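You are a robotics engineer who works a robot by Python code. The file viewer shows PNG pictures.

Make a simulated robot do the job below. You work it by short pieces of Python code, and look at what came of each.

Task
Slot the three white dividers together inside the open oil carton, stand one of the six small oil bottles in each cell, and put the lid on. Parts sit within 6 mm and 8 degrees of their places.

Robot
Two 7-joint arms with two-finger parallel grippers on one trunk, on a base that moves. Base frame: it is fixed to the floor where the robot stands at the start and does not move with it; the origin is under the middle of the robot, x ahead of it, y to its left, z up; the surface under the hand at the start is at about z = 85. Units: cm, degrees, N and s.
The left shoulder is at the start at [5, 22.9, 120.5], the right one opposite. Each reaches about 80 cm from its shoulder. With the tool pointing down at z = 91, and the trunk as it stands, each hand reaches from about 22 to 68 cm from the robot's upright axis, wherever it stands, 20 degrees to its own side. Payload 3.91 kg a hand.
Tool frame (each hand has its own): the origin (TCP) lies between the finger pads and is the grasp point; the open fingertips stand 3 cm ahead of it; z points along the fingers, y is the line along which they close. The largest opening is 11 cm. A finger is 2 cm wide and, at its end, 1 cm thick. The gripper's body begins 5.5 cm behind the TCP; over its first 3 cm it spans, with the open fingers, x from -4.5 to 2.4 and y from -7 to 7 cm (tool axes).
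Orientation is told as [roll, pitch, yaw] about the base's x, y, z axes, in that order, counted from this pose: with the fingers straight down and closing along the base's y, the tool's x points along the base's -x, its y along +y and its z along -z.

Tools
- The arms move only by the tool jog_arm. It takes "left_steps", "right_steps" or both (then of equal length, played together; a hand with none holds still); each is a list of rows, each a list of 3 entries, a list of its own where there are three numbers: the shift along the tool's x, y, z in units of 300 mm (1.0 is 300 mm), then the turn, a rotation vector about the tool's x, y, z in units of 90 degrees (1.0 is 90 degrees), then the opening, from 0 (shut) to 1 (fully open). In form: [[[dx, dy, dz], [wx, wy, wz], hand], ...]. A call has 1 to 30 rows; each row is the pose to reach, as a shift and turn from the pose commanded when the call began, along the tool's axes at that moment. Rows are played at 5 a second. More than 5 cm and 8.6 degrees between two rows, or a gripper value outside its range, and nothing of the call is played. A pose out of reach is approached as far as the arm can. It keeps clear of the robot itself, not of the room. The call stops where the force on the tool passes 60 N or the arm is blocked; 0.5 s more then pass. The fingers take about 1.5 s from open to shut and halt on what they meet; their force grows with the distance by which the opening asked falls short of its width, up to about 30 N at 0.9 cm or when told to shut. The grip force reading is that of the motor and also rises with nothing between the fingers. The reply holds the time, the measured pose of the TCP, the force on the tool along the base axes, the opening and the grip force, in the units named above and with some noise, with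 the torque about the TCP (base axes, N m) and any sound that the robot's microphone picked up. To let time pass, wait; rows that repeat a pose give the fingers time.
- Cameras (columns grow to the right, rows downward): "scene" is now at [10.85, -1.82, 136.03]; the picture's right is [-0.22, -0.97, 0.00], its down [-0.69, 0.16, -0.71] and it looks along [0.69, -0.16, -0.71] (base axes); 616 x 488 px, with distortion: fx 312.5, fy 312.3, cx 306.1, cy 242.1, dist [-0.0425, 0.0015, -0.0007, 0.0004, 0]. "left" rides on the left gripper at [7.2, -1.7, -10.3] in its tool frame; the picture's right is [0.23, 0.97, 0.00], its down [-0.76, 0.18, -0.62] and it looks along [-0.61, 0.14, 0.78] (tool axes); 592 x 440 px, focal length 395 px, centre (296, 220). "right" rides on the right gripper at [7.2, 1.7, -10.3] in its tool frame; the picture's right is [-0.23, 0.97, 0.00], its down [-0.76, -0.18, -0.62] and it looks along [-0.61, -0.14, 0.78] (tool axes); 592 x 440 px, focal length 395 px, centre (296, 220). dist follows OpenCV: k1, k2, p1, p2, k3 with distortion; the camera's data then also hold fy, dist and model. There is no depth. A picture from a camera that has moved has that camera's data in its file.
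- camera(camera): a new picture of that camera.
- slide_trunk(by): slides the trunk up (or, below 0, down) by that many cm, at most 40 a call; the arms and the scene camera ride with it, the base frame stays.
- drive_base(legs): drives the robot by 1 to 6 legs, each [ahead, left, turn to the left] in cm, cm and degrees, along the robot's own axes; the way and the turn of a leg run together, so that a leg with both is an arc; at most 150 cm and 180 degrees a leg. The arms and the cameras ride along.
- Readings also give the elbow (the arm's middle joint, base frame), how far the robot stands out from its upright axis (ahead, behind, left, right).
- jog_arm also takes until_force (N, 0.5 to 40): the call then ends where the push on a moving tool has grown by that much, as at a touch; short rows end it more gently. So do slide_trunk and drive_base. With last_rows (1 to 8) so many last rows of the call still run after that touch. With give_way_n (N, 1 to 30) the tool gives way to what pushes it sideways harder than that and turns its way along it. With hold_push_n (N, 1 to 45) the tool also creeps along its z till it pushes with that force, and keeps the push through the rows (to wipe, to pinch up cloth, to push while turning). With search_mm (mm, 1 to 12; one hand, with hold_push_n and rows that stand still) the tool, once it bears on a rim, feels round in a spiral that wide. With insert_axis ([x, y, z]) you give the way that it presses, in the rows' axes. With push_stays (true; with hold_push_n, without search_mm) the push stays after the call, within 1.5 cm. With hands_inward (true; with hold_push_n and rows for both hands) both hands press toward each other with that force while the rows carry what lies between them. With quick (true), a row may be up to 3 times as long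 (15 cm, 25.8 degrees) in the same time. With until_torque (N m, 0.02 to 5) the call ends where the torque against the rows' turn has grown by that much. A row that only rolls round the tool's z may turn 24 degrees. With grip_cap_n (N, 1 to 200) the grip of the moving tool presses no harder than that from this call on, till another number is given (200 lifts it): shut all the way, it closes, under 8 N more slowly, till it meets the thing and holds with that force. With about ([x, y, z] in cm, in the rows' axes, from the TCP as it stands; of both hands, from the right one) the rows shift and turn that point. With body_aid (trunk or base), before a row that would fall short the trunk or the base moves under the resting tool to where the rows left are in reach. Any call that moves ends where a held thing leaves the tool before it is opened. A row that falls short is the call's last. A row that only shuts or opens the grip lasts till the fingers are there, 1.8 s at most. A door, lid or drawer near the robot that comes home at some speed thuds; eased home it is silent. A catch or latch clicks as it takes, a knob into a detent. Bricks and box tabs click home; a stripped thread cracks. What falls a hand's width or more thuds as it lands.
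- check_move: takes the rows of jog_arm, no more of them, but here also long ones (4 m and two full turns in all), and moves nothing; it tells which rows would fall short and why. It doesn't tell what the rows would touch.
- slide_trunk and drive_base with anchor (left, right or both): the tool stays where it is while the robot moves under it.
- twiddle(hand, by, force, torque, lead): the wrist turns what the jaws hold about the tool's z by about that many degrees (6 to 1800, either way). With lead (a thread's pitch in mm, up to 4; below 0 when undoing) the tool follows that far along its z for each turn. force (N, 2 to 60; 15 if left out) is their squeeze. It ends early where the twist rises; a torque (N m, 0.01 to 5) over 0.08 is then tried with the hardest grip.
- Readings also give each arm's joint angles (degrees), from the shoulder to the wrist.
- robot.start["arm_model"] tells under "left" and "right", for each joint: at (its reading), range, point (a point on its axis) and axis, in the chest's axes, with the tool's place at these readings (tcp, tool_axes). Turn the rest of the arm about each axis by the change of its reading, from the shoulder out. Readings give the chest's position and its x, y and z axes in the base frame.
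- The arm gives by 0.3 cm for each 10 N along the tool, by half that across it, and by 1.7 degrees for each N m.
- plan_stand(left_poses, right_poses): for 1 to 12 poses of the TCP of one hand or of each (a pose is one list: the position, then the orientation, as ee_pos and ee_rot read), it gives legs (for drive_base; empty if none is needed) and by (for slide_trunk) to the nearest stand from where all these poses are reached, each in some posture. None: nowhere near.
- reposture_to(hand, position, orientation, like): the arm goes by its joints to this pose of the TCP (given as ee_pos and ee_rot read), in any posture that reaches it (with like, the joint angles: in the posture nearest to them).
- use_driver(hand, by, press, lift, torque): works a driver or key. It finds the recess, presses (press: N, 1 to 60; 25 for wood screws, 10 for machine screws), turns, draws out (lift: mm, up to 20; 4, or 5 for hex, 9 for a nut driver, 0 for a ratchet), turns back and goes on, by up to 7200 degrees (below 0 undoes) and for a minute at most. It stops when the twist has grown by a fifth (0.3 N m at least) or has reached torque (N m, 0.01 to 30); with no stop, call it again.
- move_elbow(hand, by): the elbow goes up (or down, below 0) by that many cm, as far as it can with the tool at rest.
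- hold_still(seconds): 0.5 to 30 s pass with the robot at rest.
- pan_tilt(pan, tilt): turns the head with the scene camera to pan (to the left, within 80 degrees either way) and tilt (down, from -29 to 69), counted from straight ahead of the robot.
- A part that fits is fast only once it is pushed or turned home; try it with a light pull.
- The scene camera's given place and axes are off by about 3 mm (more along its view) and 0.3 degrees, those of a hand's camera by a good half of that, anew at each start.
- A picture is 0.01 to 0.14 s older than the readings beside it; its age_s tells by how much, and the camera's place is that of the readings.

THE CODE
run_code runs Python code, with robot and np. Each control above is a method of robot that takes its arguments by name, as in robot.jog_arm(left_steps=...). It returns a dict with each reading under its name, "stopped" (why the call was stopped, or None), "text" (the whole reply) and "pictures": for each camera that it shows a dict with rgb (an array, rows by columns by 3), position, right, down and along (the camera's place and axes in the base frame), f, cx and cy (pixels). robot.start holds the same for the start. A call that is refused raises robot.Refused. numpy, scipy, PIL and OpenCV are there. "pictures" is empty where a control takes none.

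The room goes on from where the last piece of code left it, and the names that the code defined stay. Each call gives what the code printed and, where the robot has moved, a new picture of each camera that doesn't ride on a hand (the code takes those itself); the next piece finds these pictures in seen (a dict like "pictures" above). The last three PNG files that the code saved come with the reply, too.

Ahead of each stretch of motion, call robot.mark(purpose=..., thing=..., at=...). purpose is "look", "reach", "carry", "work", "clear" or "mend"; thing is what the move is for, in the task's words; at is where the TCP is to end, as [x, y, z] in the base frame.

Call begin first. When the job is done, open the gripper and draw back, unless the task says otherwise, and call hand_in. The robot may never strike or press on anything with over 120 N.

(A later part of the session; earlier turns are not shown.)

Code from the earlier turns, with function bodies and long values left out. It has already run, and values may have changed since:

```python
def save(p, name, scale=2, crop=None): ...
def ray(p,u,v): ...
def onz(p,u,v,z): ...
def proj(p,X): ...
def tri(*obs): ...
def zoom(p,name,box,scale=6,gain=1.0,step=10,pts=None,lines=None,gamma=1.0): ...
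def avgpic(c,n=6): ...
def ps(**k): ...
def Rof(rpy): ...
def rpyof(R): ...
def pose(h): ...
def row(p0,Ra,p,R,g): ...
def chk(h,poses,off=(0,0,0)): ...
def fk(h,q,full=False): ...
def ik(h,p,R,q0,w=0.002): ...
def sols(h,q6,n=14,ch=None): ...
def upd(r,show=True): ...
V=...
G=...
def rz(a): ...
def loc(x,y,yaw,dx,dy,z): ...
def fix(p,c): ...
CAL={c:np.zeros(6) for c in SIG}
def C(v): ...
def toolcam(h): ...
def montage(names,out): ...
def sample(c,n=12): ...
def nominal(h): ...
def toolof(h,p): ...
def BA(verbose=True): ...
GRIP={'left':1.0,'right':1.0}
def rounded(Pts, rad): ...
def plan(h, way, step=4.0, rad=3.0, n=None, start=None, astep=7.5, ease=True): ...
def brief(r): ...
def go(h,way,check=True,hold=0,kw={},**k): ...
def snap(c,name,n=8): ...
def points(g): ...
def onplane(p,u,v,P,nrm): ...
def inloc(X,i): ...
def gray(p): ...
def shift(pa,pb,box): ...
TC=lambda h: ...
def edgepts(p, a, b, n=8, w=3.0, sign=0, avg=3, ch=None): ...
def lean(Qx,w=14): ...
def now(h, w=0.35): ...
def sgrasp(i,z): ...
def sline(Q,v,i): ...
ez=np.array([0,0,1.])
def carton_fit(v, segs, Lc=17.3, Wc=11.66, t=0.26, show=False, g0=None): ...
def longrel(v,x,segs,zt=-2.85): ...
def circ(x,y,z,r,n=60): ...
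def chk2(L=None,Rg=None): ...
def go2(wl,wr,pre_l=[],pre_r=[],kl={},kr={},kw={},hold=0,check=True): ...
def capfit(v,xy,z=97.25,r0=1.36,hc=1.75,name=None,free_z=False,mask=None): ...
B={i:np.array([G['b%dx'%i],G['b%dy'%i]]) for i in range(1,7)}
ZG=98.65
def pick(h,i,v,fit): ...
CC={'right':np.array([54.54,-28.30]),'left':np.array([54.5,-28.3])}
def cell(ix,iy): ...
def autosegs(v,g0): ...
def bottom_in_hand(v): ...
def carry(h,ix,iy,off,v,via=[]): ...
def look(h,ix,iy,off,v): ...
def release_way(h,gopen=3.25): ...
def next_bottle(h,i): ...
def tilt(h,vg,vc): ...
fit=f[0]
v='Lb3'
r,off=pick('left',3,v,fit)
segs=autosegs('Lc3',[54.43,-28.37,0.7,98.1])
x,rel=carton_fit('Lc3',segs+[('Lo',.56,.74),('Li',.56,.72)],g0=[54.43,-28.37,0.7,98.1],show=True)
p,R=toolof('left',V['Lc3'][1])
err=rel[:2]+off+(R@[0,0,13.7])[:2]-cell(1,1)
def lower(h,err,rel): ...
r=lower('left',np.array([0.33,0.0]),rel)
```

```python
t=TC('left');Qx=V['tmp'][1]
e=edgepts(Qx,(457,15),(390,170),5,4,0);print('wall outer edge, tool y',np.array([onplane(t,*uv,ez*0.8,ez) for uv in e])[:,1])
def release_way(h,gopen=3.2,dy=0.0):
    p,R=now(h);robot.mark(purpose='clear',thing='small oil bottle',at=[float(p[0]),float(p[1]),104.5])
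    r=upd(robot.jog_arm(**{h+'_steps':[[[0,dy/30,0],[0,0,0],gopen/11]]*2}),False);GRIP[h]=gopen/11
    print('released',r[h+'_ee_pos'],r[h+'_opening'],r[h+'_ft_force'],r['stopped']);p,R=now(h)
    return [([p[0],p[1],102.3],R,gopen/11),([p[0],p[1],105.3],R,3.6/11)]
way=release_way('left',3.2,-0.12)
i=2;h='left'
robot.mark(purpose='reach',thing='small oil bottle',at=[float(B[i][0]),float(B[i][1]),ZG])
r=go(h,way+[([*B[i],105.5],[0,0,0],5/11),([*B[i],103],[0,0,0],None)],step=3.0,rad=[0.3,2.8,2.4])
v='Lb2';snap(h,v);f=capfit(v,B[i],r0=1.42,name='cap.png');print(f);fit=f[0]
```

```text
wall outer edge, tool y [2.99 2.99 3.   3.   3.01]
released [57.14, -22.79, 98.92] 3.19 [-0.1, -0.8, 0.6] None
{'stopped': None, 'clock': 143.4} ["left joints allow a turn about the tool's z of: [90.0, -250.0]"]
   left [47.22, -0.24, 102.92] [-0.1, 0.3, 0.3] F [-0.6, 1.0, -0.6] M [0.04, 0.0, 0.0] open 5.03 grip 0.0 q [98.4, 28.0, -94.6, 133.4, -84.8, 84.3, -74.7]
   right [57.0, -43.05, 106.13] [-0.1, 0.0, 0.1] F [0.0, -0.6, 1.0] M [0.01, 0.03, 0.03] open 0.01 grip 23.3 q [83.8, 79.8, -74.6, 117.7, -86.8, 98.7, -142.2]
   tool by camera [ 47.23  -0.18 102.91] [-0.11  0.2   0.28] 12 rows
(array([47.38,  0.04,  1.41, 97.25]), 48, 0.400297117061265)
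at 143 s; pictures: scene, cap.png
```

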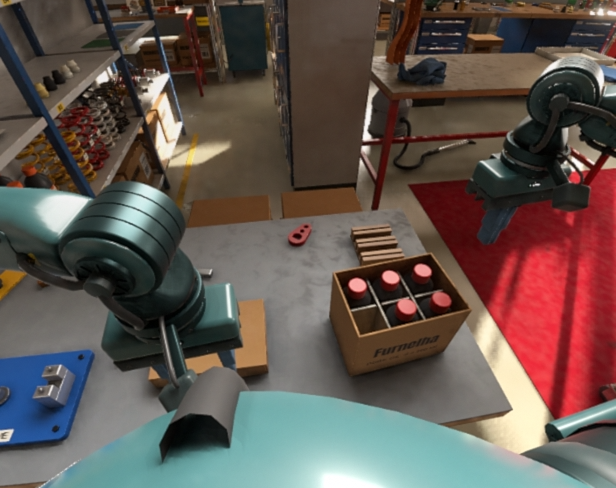

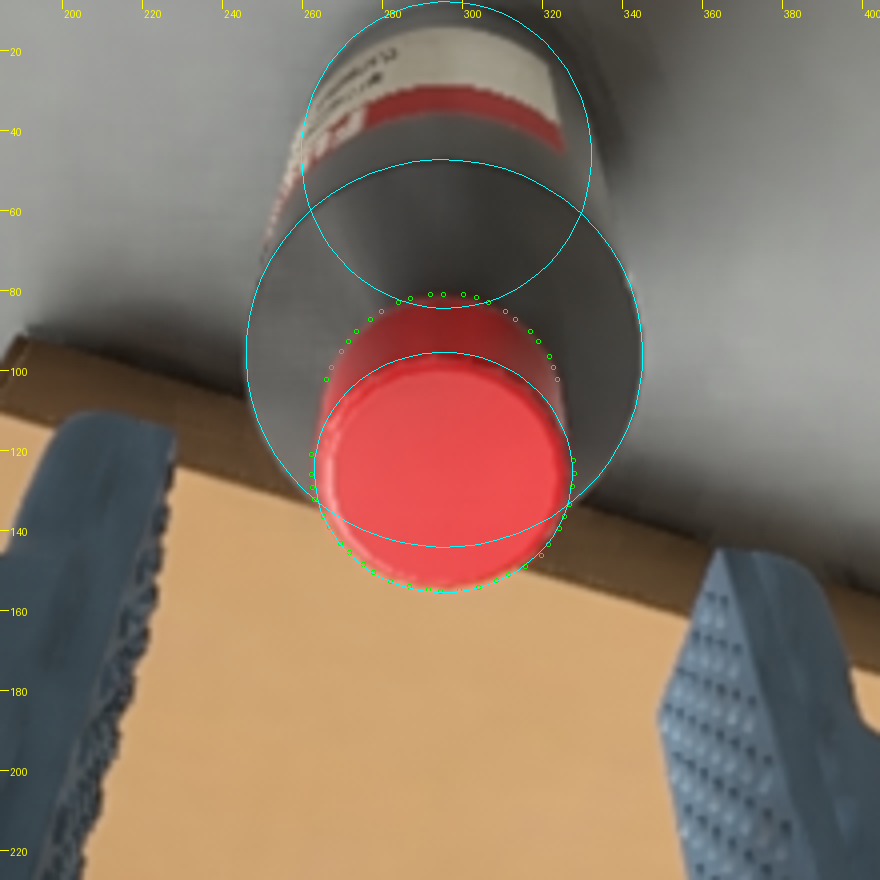

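```python
CC['left']=np.array([54.35,-28.44])
r,off=pick('left',2,v,fit)
if 2.5<r['left_opening']<2.9 and np.abs(off).max()<0.4:
    err,rel=carry('left',-1,1,off,'Lc2');err2=err+0.6*tilt('left','Lb2g','Lc2');print(err2)
```

```text
{'stopped': None, 'clock': 145.1} ["left joints allow a turn about the tool's z of: [90.0, -250.0]"]
   left [47.37, -0.1, 98.48] [-0.1, 0.0, -0.1] F [0.1, -0.4, -0.2] M [0.04, 0.02, -0.02] open 2.75 grip 30.0 q [93.5, 27.6, -100.0, 133.2, -93.5, 81.7, -74.5]
   right [57.0, -43.05, 106.12] [-0.1, 0.0, 0.1] F [0.6, 0.2, 0.0] M [0.01, -0.02, 0.02] open 0.01 grip 23.3 q [83.8, 79.8, -74.6, 117.8, -86.8, 98.7, -142.2]
cap fit [47.38 -0.02  1.38 97.43] 35 0.37 offset from TCP (base axes) [-0.   -0.01]
{'stopped': None, 'clock': 148.4} ["left joints allow a turn about the tool's z of: [90.0, -240.0]"]
   left [51.55, -22.96, 112.59] [-0.1, 0.0, -0.1] F [0.1, 0.2, -2.0] M [0.01, 0.04, 0.01] open 2.74 grip 30.0 q [109.0, -13.9, -87.0, 81.8, -71.5, 90.9, -83.6]
   right [57.01, -43.05, 106.12] [-0.1, 0.0, 0.1] F [-0.6, -0.4, -0.3] M [0.02, 0.01, -0.01] open 0.01 grip 23.2 q [83.7, 79.8, -74.7, 117.8, -86.9, 98.5, -142.2]
   tool by camera [ 51.5  -22.99 112.62] [-0.11  0.04 -0.09] 14 rows
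['Fo', 'Fi', 'Ro', 'Ri']
Lc2 carton [ 54.24 -28.5    0.87  98.08] rms 0.28 TCP rel. to rim centre [-2.75  5.49 14.6 ] rot [-0.12  0.07 -0.95]
foot minus cell centre [ 0.04 -0.12]  by reading [-0.04 -0.13]
foot shift from tilt at grasp [-0.02  0.01]
[ 0.02 -0.11]
at 148 s; pictures: scene, cap.png, r.png
```

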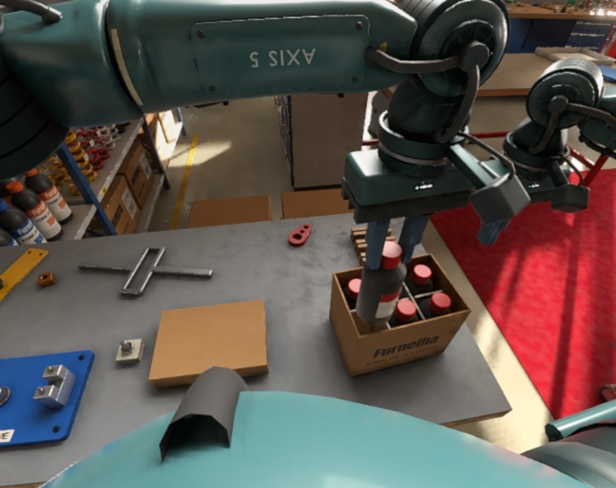

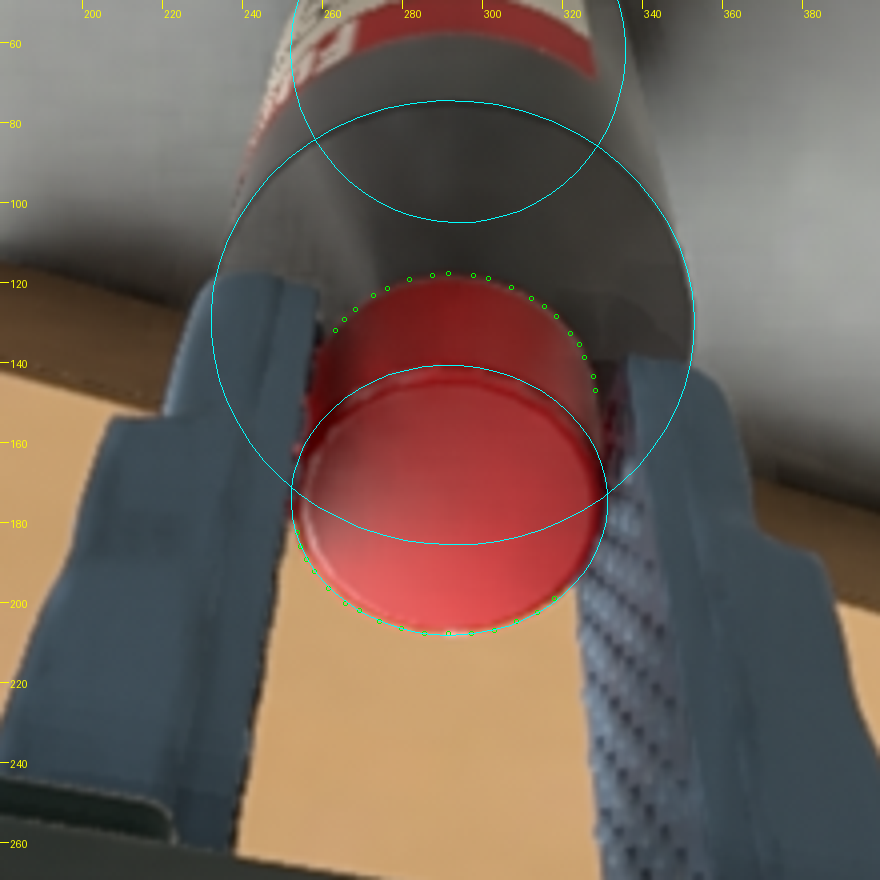

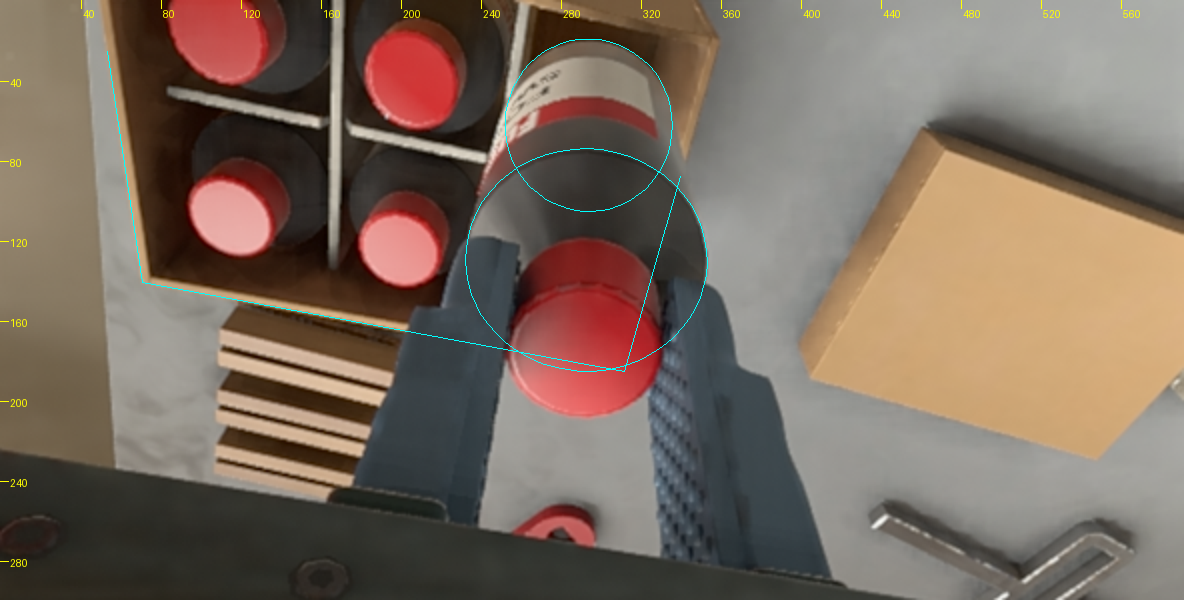

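```python
r=lower('left',np.array([0.0,-0.04]),rel)
Qx=V['tmp'][1]
e=edgepts(Qx,(408,125),(390,170),4,6,0);print('wall outer edge, tool y',np.array([onplane(t,*uv,ez*0.8,ez) for uv in e])[:,1])
```

```text
{'stopped': "stopped in row 29 (left hand): the force on the tool changed by as much as was asked; the commanded pose now lies on the row's line, as far along as the tool got", 'clock': 155.3} ["left joints allow a turn about the tool's z of: [90.0, -260.0]", "stopped in row 29 (left hand): the force on the tool changed by as much as was asked; the commanded pose now lies on the row's line, as far along as the tool got"]
   left [51.44, -22.93, 99.07] [-0.1, 0.0, -0.1] F [-0.2, 0.3, -1.3] M [0.0, 0.01, -0.01] open 2.74 grip 30.1 q [96.6, -14.9, -100.5, 85.7, -82.6, 78.3, -80.8]
   right [57.0, -43.05, 106.11] [-0.1, 0.0, 0.1] F [0.4, 0.1, 0.7] M [0.0, 0.02, -0.04] open 0.01 grip 23.7 q [83.7, 79.8, -74.7, 117.8, -86.9, 98.5, -142.2]
wall outer edge, tool y [2.93 2.94 2.95 2.95]
at 155 s; pictures: scene, r.png
```

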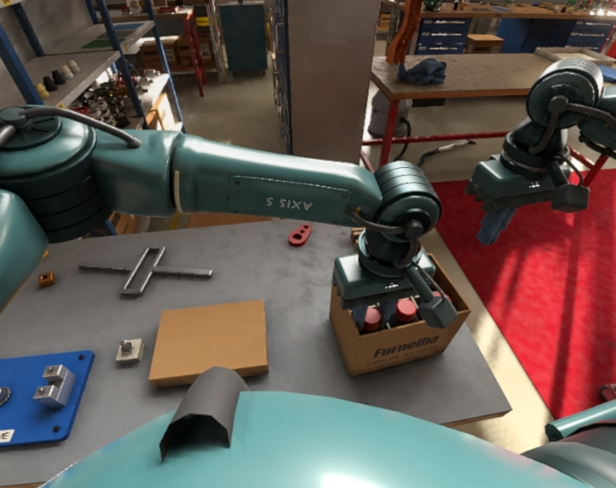

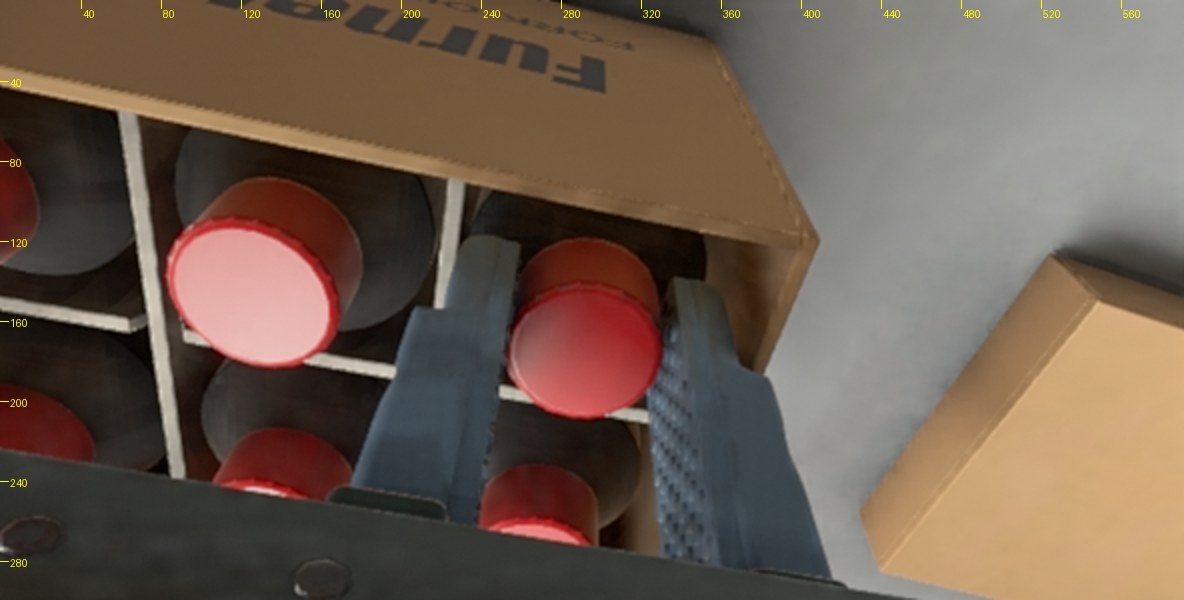

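```python
def inlid(X): return rz(-G['lyaw'])@(np.array(X)-[G['lx'],G['ly'],0])
c0,c1=C('L0'),C('L1')
for n,a,b in[('blk far-right',(351.5,222.5),(485.5,72)),('blk near-right',(363.5,197),(508,32.5)),('blk near-left',(390,207),(541,46)),('bolt top',(374,227),(524,67.5))]:
    X,e=tri((c0,*a),(c1,*b));print(n,X,e,inlid(X))
c=C('Lc2')
for n,uv,z in[('NR',(472,73.5),G['lz']),('FR',(405.5,189),G['lz']),('FL',(548,229.5),G['lz'])]: print(n,inlid(onz(c,*uv,z)))
def lidend(s,gap,z): return loc(G['lx'],G['ly'],G['lyaw'],0,s*(G['lL']/2+1.1+gap),z)
print(lidend(1,.6,95),lidend(-1,.6,95))
yl=G['lyaw']
seqL=[[51.4,-22.9,105,0,0,0],[*lidend(1,.6,105),0,0,yl],[*lidend(1,.6,88.8),0,0,yl],[*lidend(1,0,88.8),0,0,yl],[*lidend(1,0,104),0,0,yl],[54.3,-18.2,104,0,0,.8],[54.3,-18.2,99,0,0,.8]]
seqR=[[57,-43,106,0,0,0],[*lidend(-1,.6,105),0,0,yl],[*lidend(-1,.6,88.8),0,0,yl],[*lidend(-1,0,88.8),0,0,yl],[*lidend(-1,0,104),0,0,yl],[54.6,-38.7,104,0,0,.8],[54.6,-38.7,99,0,0,.8]]
chk2(L=seqL,Rg=seqR)
```

```text
blk far-right [62.22 13.94 86.53] [0.02, 0.02] [ 2.07 12.59 86.53]
blk near-right [58.74 14.4  85.88] [0.07, 0.07] [-1.44 12.76 85.88]
blk near-left [59.04 17.7  86.39] [0.02, 0.02] [-1.42 16.07 86.39]
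bolt top [60.67 15.91 88.66] [0.0, 0.0] [ 0.36 14.42 88.66]
NR [-6.51 -9.25 88.03]
FR [ 6.17 -9.07 88.03]
FL [ 6.15  9.14 88.03]
[60.01 12.38 95.  ] [58.19 -9.25 95.  ]
every row is in reach
at 155 s; pictures: scene
```

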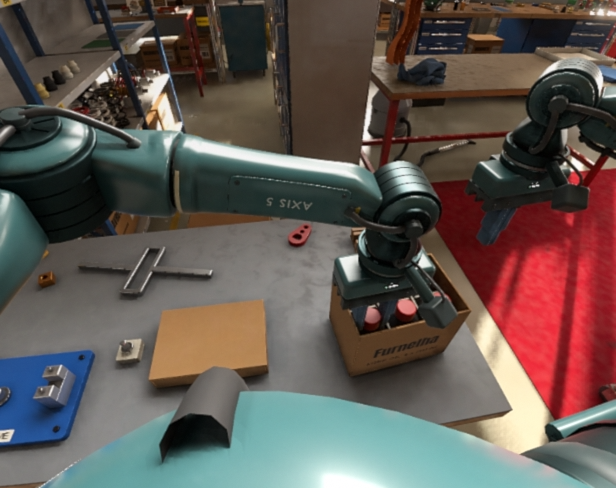

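```python
way=release_way('left',3.2,-0.12)
robot.mark(purpose='reach',thing='lid',at=[float(a) for a in lidend(1,0,88.9)])
wl=way+[(lidend(1,.45,105),[0,0,yl],0.0),(lidend(1,.45,93.5),[0,0,yl],0.0)]
wr=[(lidend(-1,.45,105.5),[0,0,yl],0.0),(lidend(-1,.45,93.5),[0,0,yl],0.0)]
kl=dict(step=3.2,rad=[0.3,2.8,6]);kr=dict(step=3.2,rad=6)
pre=[[[0,0,0],[0,0,0],0.0]]*2
pl=plan('left',wl,**kl)[1];pr=plan('right',wr,n=len(pl)-2,**kr)[1]
for a,b in zip(pl[2:],pr): print(a[0],b[0],round(np.linalg.norm(a[0]-b[0]),1))
r=go2(wl,wr,pre_r=pre,kl=kl,kr=kr)
QL=snap('left','Ll1');QR=snap('right','Rl1');Sq=snap('scene','S7');pt=points(G)
ln=lambda v:[proj(C(v),[pt['l'+a],pt['l'+b]]) for a,b in(('NL','FL'),('NR','FR'),('FL','FR'))]
zoom(QL,'l.png',(0,0,592,330),2,step=40,gamma=0.8,lines=ln('Ll1'));zoom(QR,'r.png',(0,0,592,330),2,step=40,gamma=0.8,lines=ln('Rl1'))
zoom(Sq,'s.png',(315,240,485,385),7,gamma=0.8)
```

```text
released [51.67, -22.93, 99.01] 3.23 [0.4, -0.1, -0.8] None
[ 52.31 -20.24 105.28] [ 57.09 -41.09 106.06] 21.4
[ 53.04 -17.16 105.25] [ 57.19 -37.98 106.  ] 21.2
[ 53.77 -14.08 105.22] [ 57.3  -34.88 105.95] 21.1
[ 54.5  -10.99 105.2 ] [ 57.41 -31.77 105.9 ] 21.0
[ 55.23  -7.91 105.17] [ 57.52 -28.66 105.84] 20.9
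[ 55.96  -4.82 105.15] [ 57.63 -25.56 105.79] 20.8
[ 56.69  -1.74 105.12] [ 57.74 -22.45 105.73] 20.7
[ 57.42   1.34 105.09] [ 57.84 -19.35 105.68] 20.7
[ 58.15   4.43 105.07] [ 57.95 -16.24 105.62] 20.7
[ 58.88   7.51 104.98] [ 58.06 -13.15 105.38] 20.7
[ 59.56  10.36 103.88] [ 58.15 -10.48 103.9 ] 20.9
[ 59.94  11.97 101.24] [ 58.2   -9.22 101.11] 21.3
[60.   12.23 98.1 ] [58.2  -9.1  98.01] 21.4
[60.   12.23 94.93] [58.2 -9.1 94.9] 21.4
[60.   12.23 93.5 ] [58.2 -9.1 93.5] 21.4
{'stopped': None, 'clock': 159.5} ["left joints allow a turn about the tool's z of: [50.0, -290.0]", "right joints allow a turn about the tool's z of: [270.0, -80.0]"]
   left [59.79, 12.21, 93.42] [0.3, -0.2, -4.8] F [0.5, -0.6, -0.4] M [-0.03, -0.02, 0.06] open 0.0 grip 23.8 q [91.1, 48.1, -107.1, 115.6, -96.9, 75.2, -116.4]
   right [58.05, -9.02, 93.38] [0.2, 0.0, -4.8] F [-0.7, 0.7, 0.1] M [0.0, -0.02, -0.01] open 0.01 grip 23.6 q [76.2, 21.2, -90.1, 106.4, -103.8, 88.6, -89.9]
at 160 s; pictures: scene, l.png, r.png, s.png
```

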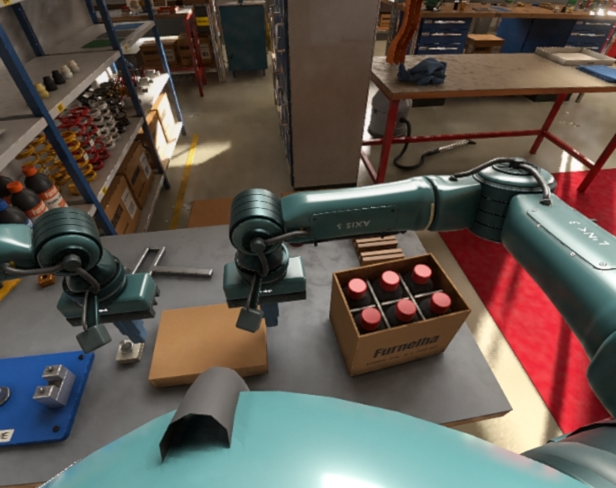

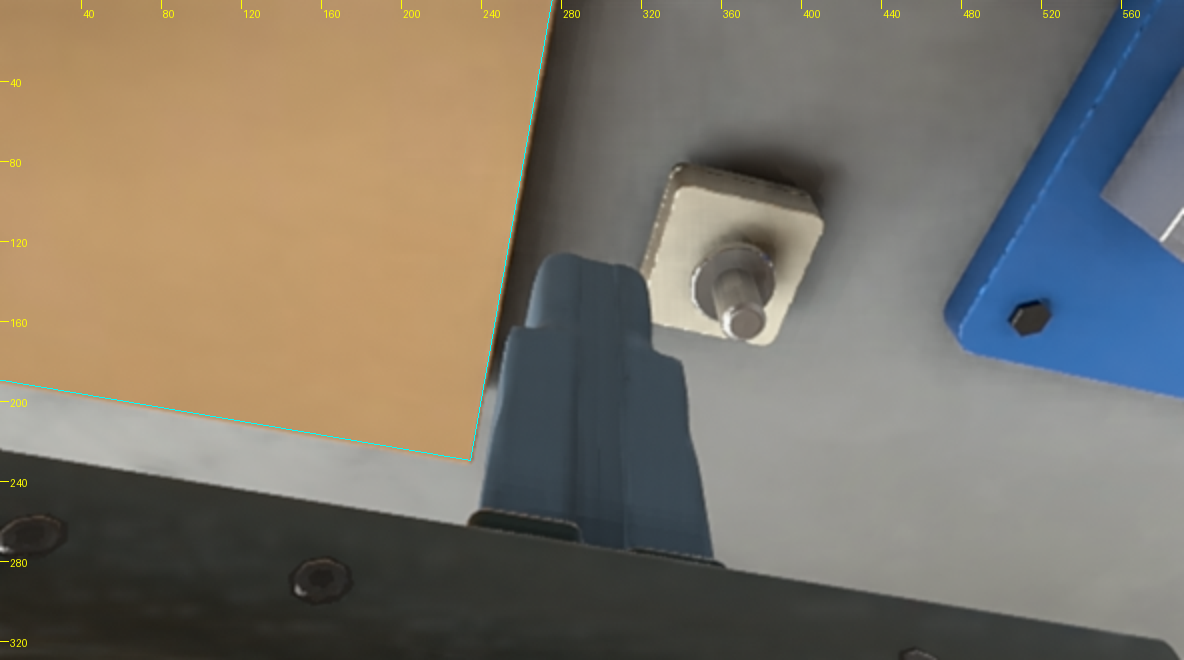

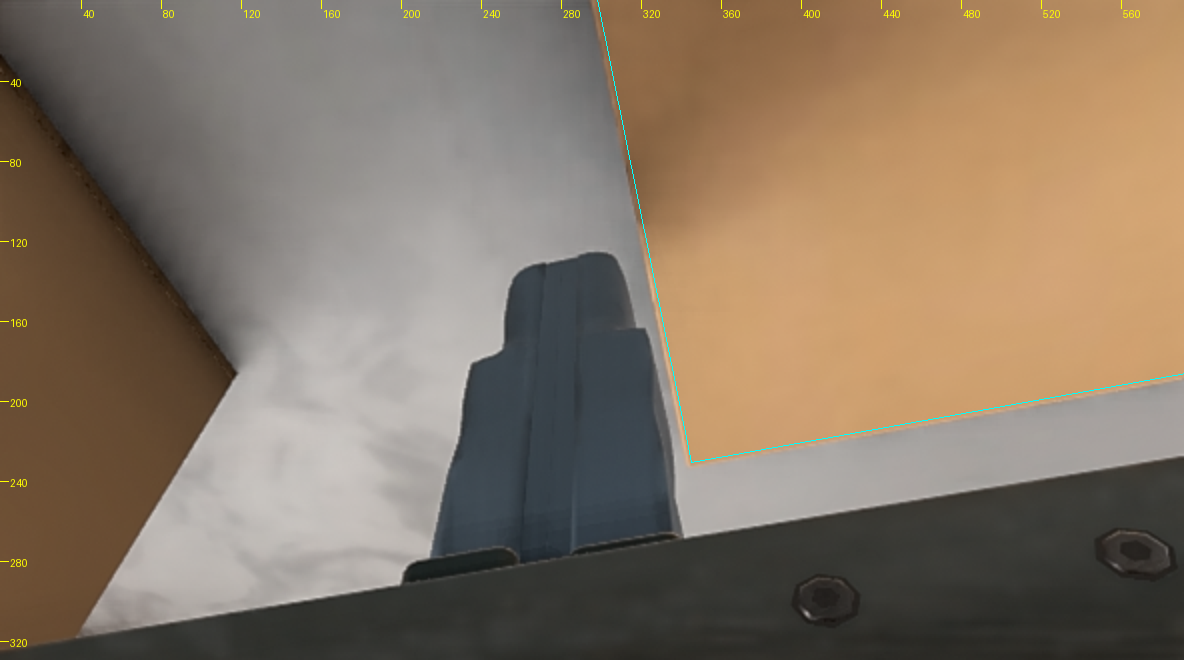

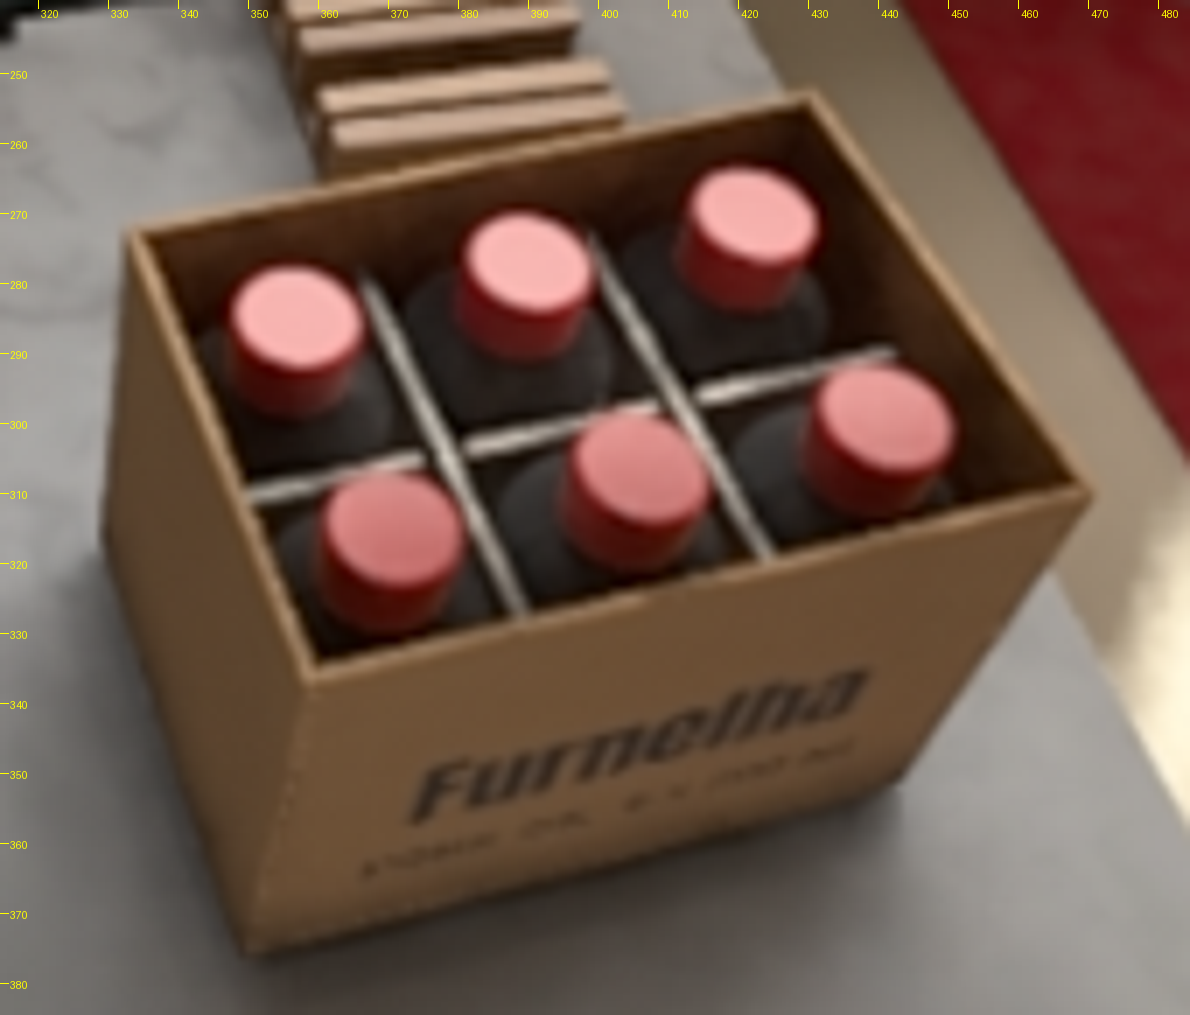

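```python
def lid_in_tool(h,Qx,ztool,segE,segF):
    t=TC(h);eE=edgepts(Qx,*segE,6,4,0);eF=edgepts(Qx,*segF,6,4,0)
    p,R=toolof(h,Qx);c=fix(Qx,CAL[h]);z=p[2]-ztool
    E_=np.array([rz(-rpyof(R)[2])@(onz(c,*uv,z)-p) for uv in eE]);F_=np.array([rz(-rpyof(R)[2])@(onz(c,*uv,z)-p) for uv in eF])
    print(h,'end y',E_[:,1],'far x',F_[:,0]);return E_[:,1].mean(),F_[:,0].mean()
pL,RL=now('left');pR,RR=now('right')
eL,fL=lid_in_tool('left',QL,pL[2]-G['lz'],((273,10),(237,220)),((20,193),(220,228)))
eR,fR=lid_in_tool('right',QR,pR[2]-G['lz'],((297,10),(341,222)),((355,231),(570,192)))
tl=pL+rz(yl)@[fL-G['lW']/2,eL+1.45,0];tr=pR+rz(yl)@[fR-G['lW']/2,eR-1.45,0];tl[2]=tr[2]=88.9
print(tl,tr,np.linalg.norm(tl-tr))
n=11
rl=[row(pL,RL,np.r_[tl[:2],z],Rof([0,0,yl]),0) for z in np.linspace(pL[2],88.9,n+1)[1:]]
rr=[row(pR,RR,np.r_[tr[:2],z],Rof([0,0,yl]),0) for z in np.linspace(pR[2],88.9,n+1)[1:]]
if abs(np.linalg.norm(tl-tr)-21.2)<0.35:
    r=upd(robot.jog_arm(left_steps=rl,right_steps=rr,until_force=4.0),False);brief(r)
    QL=snap('left','Ll2');QR=snap('right','Rl2')
    zoom(QL,'l.png',(120,0,450,300),3,step=40,gamma=0.8);zoom(QR,'r.png',(120,0,450,300),3,step=40,gamma=0.8)
```

```text
left end y [-1.58 -1.58 -1.58 -1.59 -1.59 -1.56] far x [6.51 6.51 6.51 6.52 6.52 6.52]
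right end y [1.38 1.37 1.38 1.38 1.37 1.44] far x [6.41 6.41 6.45 6.45 6.46 6.46]
[60.02 12.1  88.9 ] [58.26 -9.11 88.9 ] 21.279272740229406
{'stopped': None, 'clock': 162.1} ["left joints allow a turn about the tool's z of: [50.0, -290.0]", "right joints allow a turn about the tool's z of: [280.0, -80.0]"]
   left [59.98, 12.06, 89.04] [-0.1, 0.3, -4.7] F [-0.7, 0.3, -0.4] M [-0.01, -0.01, 0.0] open 0.0 grip 22.9 q [85.7, 46.3, -109.0, 111.7, -101.1, 70.8, -117.0]
   right [58.27, -9.18, 89.05] [-0.3, 0.0, -4.8] F [0.4, -1.6, 0.2] M [0.02, -0.01, 0.0] open 0.01 grip 23.4 q [72.4, 20.7, -93.6, 103.2, -108.4, 84.7, -91.2]
at 162 s; pictures: scene, l.png, r.png
```

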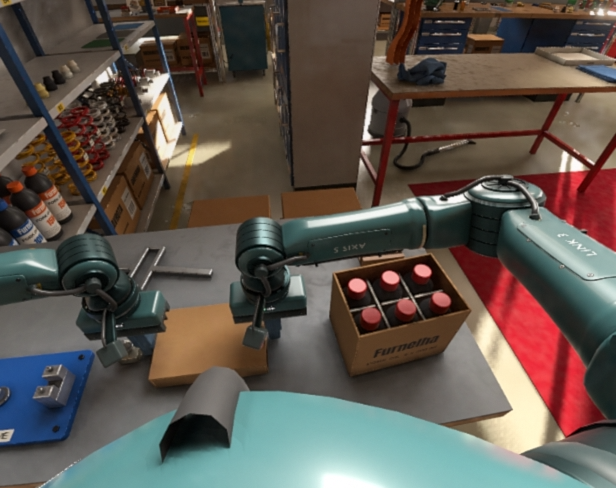

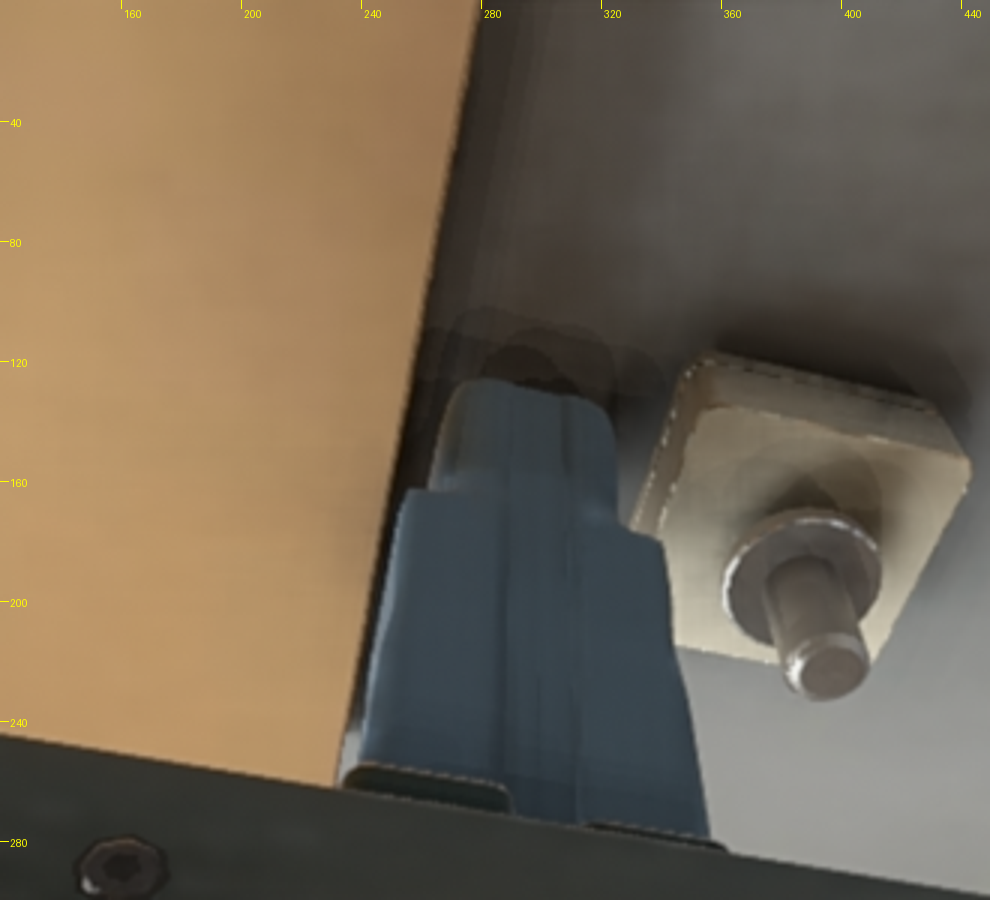

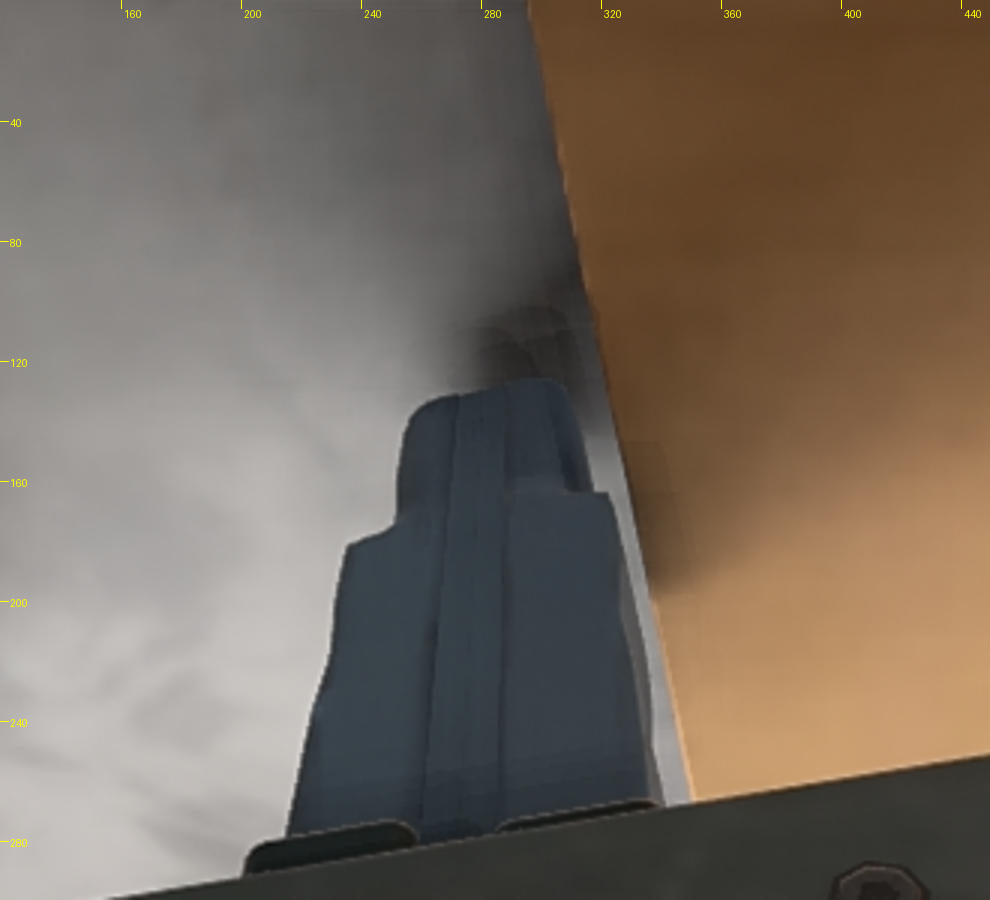

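```python
def mid_about():
    pL,RL=now('left');pR,RR=now('right');return [float(a) for a in RR.T@((pL+pR)/2-pR)]
print(mid_about())
robot.mark(purpose='reach',thing='lid',at=[59.1,1.5,89.0])
still=[[[0,0,0],[0,0,0],0.0]]*6
r=upd(robot.jog_arm(left_steps=still,right_steps=still,hands_inward=True,hold_push_n=7.0,about=mid_about()),False);brief(r)
print(np.linalg.norm(np.array(r['left_ee_pos'])-r['right_ee_pos']))
QL=snap('left','Ll3');QR=snap('right','Rl3');snap('scene','S8')
zoom(QL,'l.png',(120,0,450,300),3,step=40,gamma=0.8);zoom(QR,'r.png',(120,0,450,300),3,step=40,gamma=0.8)
```

```text
[0.04598405178087966, 10.673435451867459, -0.06731408293547193]
{'stopped': None, 'clock': 163.5} ["left joints allow a turn about the tool's z of: [50.0, -290.0]", "right joints allow a turn about the tool's z of: [280.0, -80.0]"]
   left [59.98, 11.47, 89.09] [0.3, 0.3, -4.5] F [0.8, 6.8, 1.0] M [0.08, -0.01, -0.02] open 0.0 grip 23.6 q [85.5, 45.2, -108.8, 111.6, -101.3, 71.3, -115.7]
   right [58.3, -8.57, 88.87] [-0.7, 0.0, -4.9] F [-0.5, -7.1, 1.6] M [-0.07, -0.03, 0.02] open 0.01 grip 23.6 q [72.4, 19.3, -93.6, 102.1, -108.3, 85.2, -90.9]
20.111499198219907
at 164 s; pictures: scene, l.png, r.png
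```

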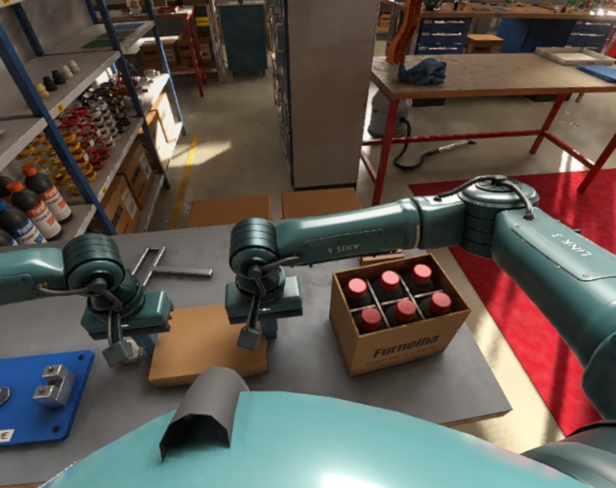

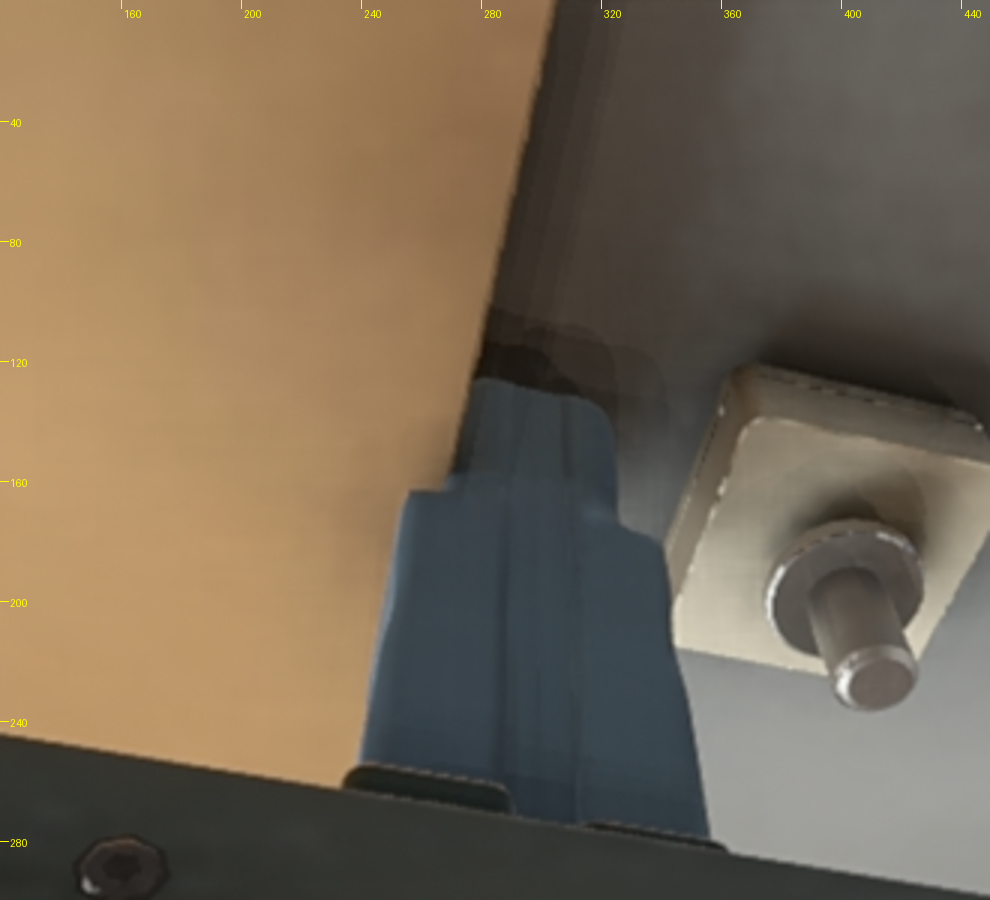

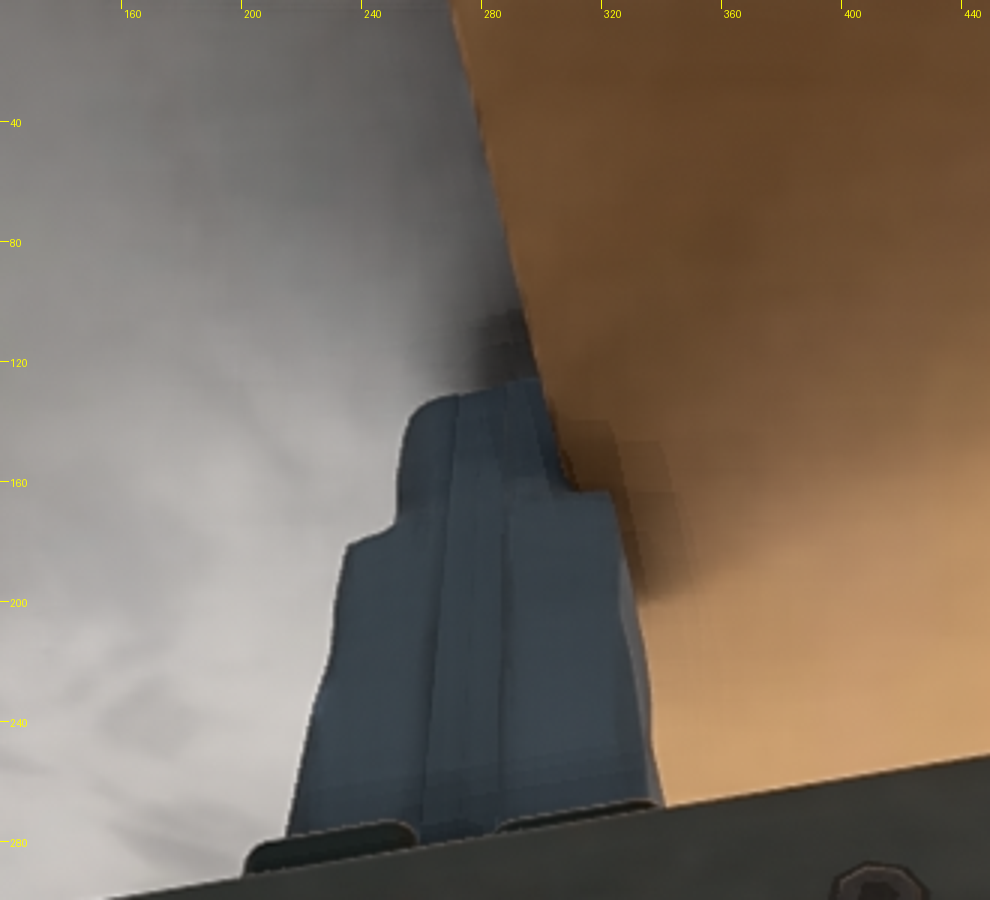

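```python
def both_rows(deltas,dyaws=None):
    # shifts of the middle point in base axes and turns about the vertical, told in each hand's axes
    _,RL=now('left');_,RR=now('right');dyaws=dyaws if dyaws is not None else [0]*len(deltas)
    f=lambda R:[[list(map(float,R.T@np.array(d)/30)),list(map(float,R.T@np.array([0,0,a])/90)),0.0] for d,a in zip(deltas,dyaws)]
    # the commanded tools are upright; the readings include the give under the squeeze
    return f(Rof([0,0,rpyof(RL)[2]*0+YAWC])),f(Rof([0,0,YAWC]))
YAWC=yl
robot.mark(purpose='carry',thing='lid',at=[54.4,-28.45,99.3])
rl,rr=both_rows([[0,0,z] for z in(0.3,0.9,1.7,2.5,3.0)])
r=upd(robot.jog_arm(left_steps=rl,right_steps=rr,hands_inward=True,hold_push_n=7.0,about=mid_about()),False);brief(r)
QL=snap('left','Ll4');QR=snap('right','Rl4');Sq=snap('scene','S9')
def lid_edge(v):
    h=V[v][0];t=TC(h);e=edgepts(V[v][1],*(((304,5),(275,140)) if h=='left' else ((272,5),(303,140))),5,6,0)
    return np.array([onplane(t,*uv,ez*0.95,ez) for uv in e])[:,1]
for v in('Ll3','Ll4','Rl3','Rl4'): print(v,lid_edge(v))
zoom(Sq,'s.png',(100,270,330,400),5,gamma=0.8)
```

```text
{'stopped': None, 'clock': 165.0} ["left joints allow a turn about the tool's z of: [50.0, -290.0]", "right joints allow a turn about the tool's z of: [270.0, -80.0]"]
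   left [60.0, 11.42, 91.99] [0.2, 0.4, -4.8] F [0.7, 7.1, -0.9] M [0.06, 0.02, -0.04] open 0.0 grip 23.6 q [88.4, 46.3, -106.9, 113.7, -98.3, 74.4, -115.9]
   right [58.25, -8.63, 91.86] [-0.7, 0.1, -4.9] F [-0.2, -7.3, -0.6] M [-0.08, 0.01, 0.03] open 0.01 grip 23.5 q [75.1, 19.8, -91.5, 104.2, -105.2, 87.9, -90.1]
Ll3 [-0.9  -0.91 -0.91 -0.92 -0.94]
Ll4 [-0.93 -0.93 -0.94 -0.94 -0.94]
Rl3 [0.89 0.88 0.89 0.89 0.94]
Rl4 [0.89 0.9  0.9  0.9  0.95]
at 165 s; pictures: scene, s.png
```

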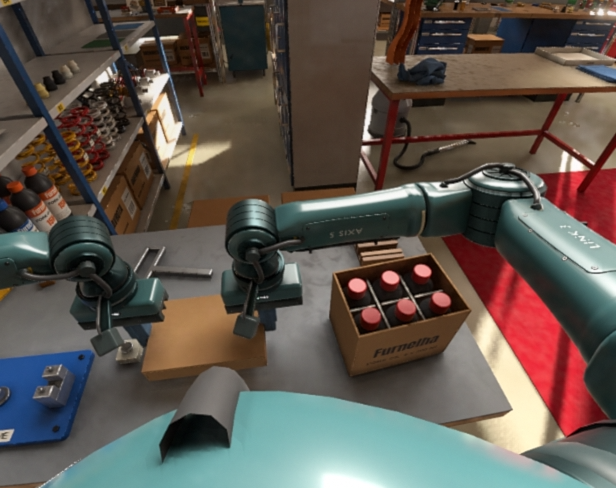

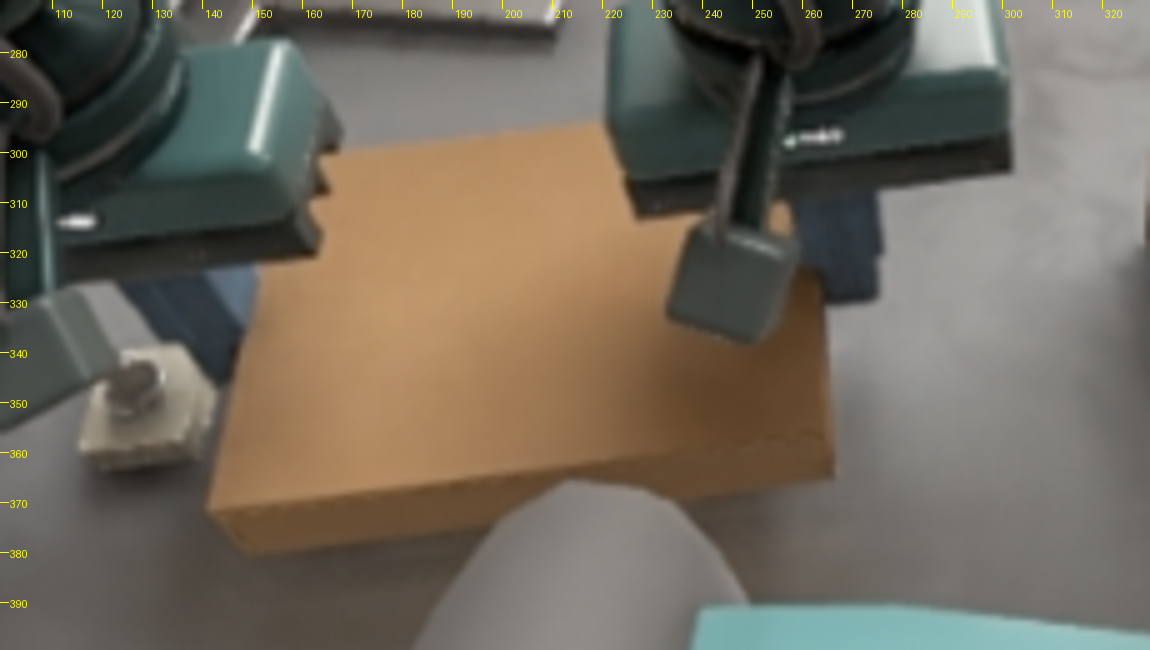

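```python
c=C('S7');W=np.array([onz(c,*uv,98.08) for uv in[(358.9,337.2),(470.9,310.2),(430.6,252.4),(332.2,272.6)]]);print(W,W.mean(0),np.degrees(np.arctan2(-(W[0,0]+W[3,0]-W[1,0]-W[2,0]),W[0,1]+W[3,1]-W[1,1]-W[2,1])))
pL,_=now('left');pR,_=now('right');M=(pL+pR)/2;yaw_now=np.degrees(np.arctan2(-(pL-pR)[0],(pL-pR)[1]));print(M,yaw_now)
goal=np.array([54.42,-28.46,103.1]);dy=0.85-yaw_now
_,poses=plan('right',[([M[0],M[1],104.6],[0,0,0],None),([goal[0],goal[1],104.6],[0,0,dy],None),(goal,[0,0,dy],None)],step=2.3,rad=[6,3],start=(M,Rof([0,0,0])))
D=[p-M for p,_ in poses];A=[rpyof(R)[2] for _,R in poses];D+=[D[-1]]*2;A+=[A[-1]]*2
rl,rr=both_rows(D,A);ab=mid_about();print(len(rl),ab,dy)
try: t_=robot.check_move(left_steps=rl,right_steps=rr,about=ab)['text']
except Exception as e: t_='ERR '+str(e)
print(t_)
```

```text
[[ 48.37 -19.9   98.08]
 [ 48.57 -37.    98.08]
 [ 60.26 -36.93  98.08]
 [ 59.85 -19.55  98.08]] [ 54.26 -28.35  98.08] 1.0178661176854418
[59.13  1.43 91.95] -4.688388765244464
22 [0.04207881218990994, 10.069823532856013, -0.18878144913769407] 5.538388765244464
every row is in reach
at 165 s; pictures: scene
```

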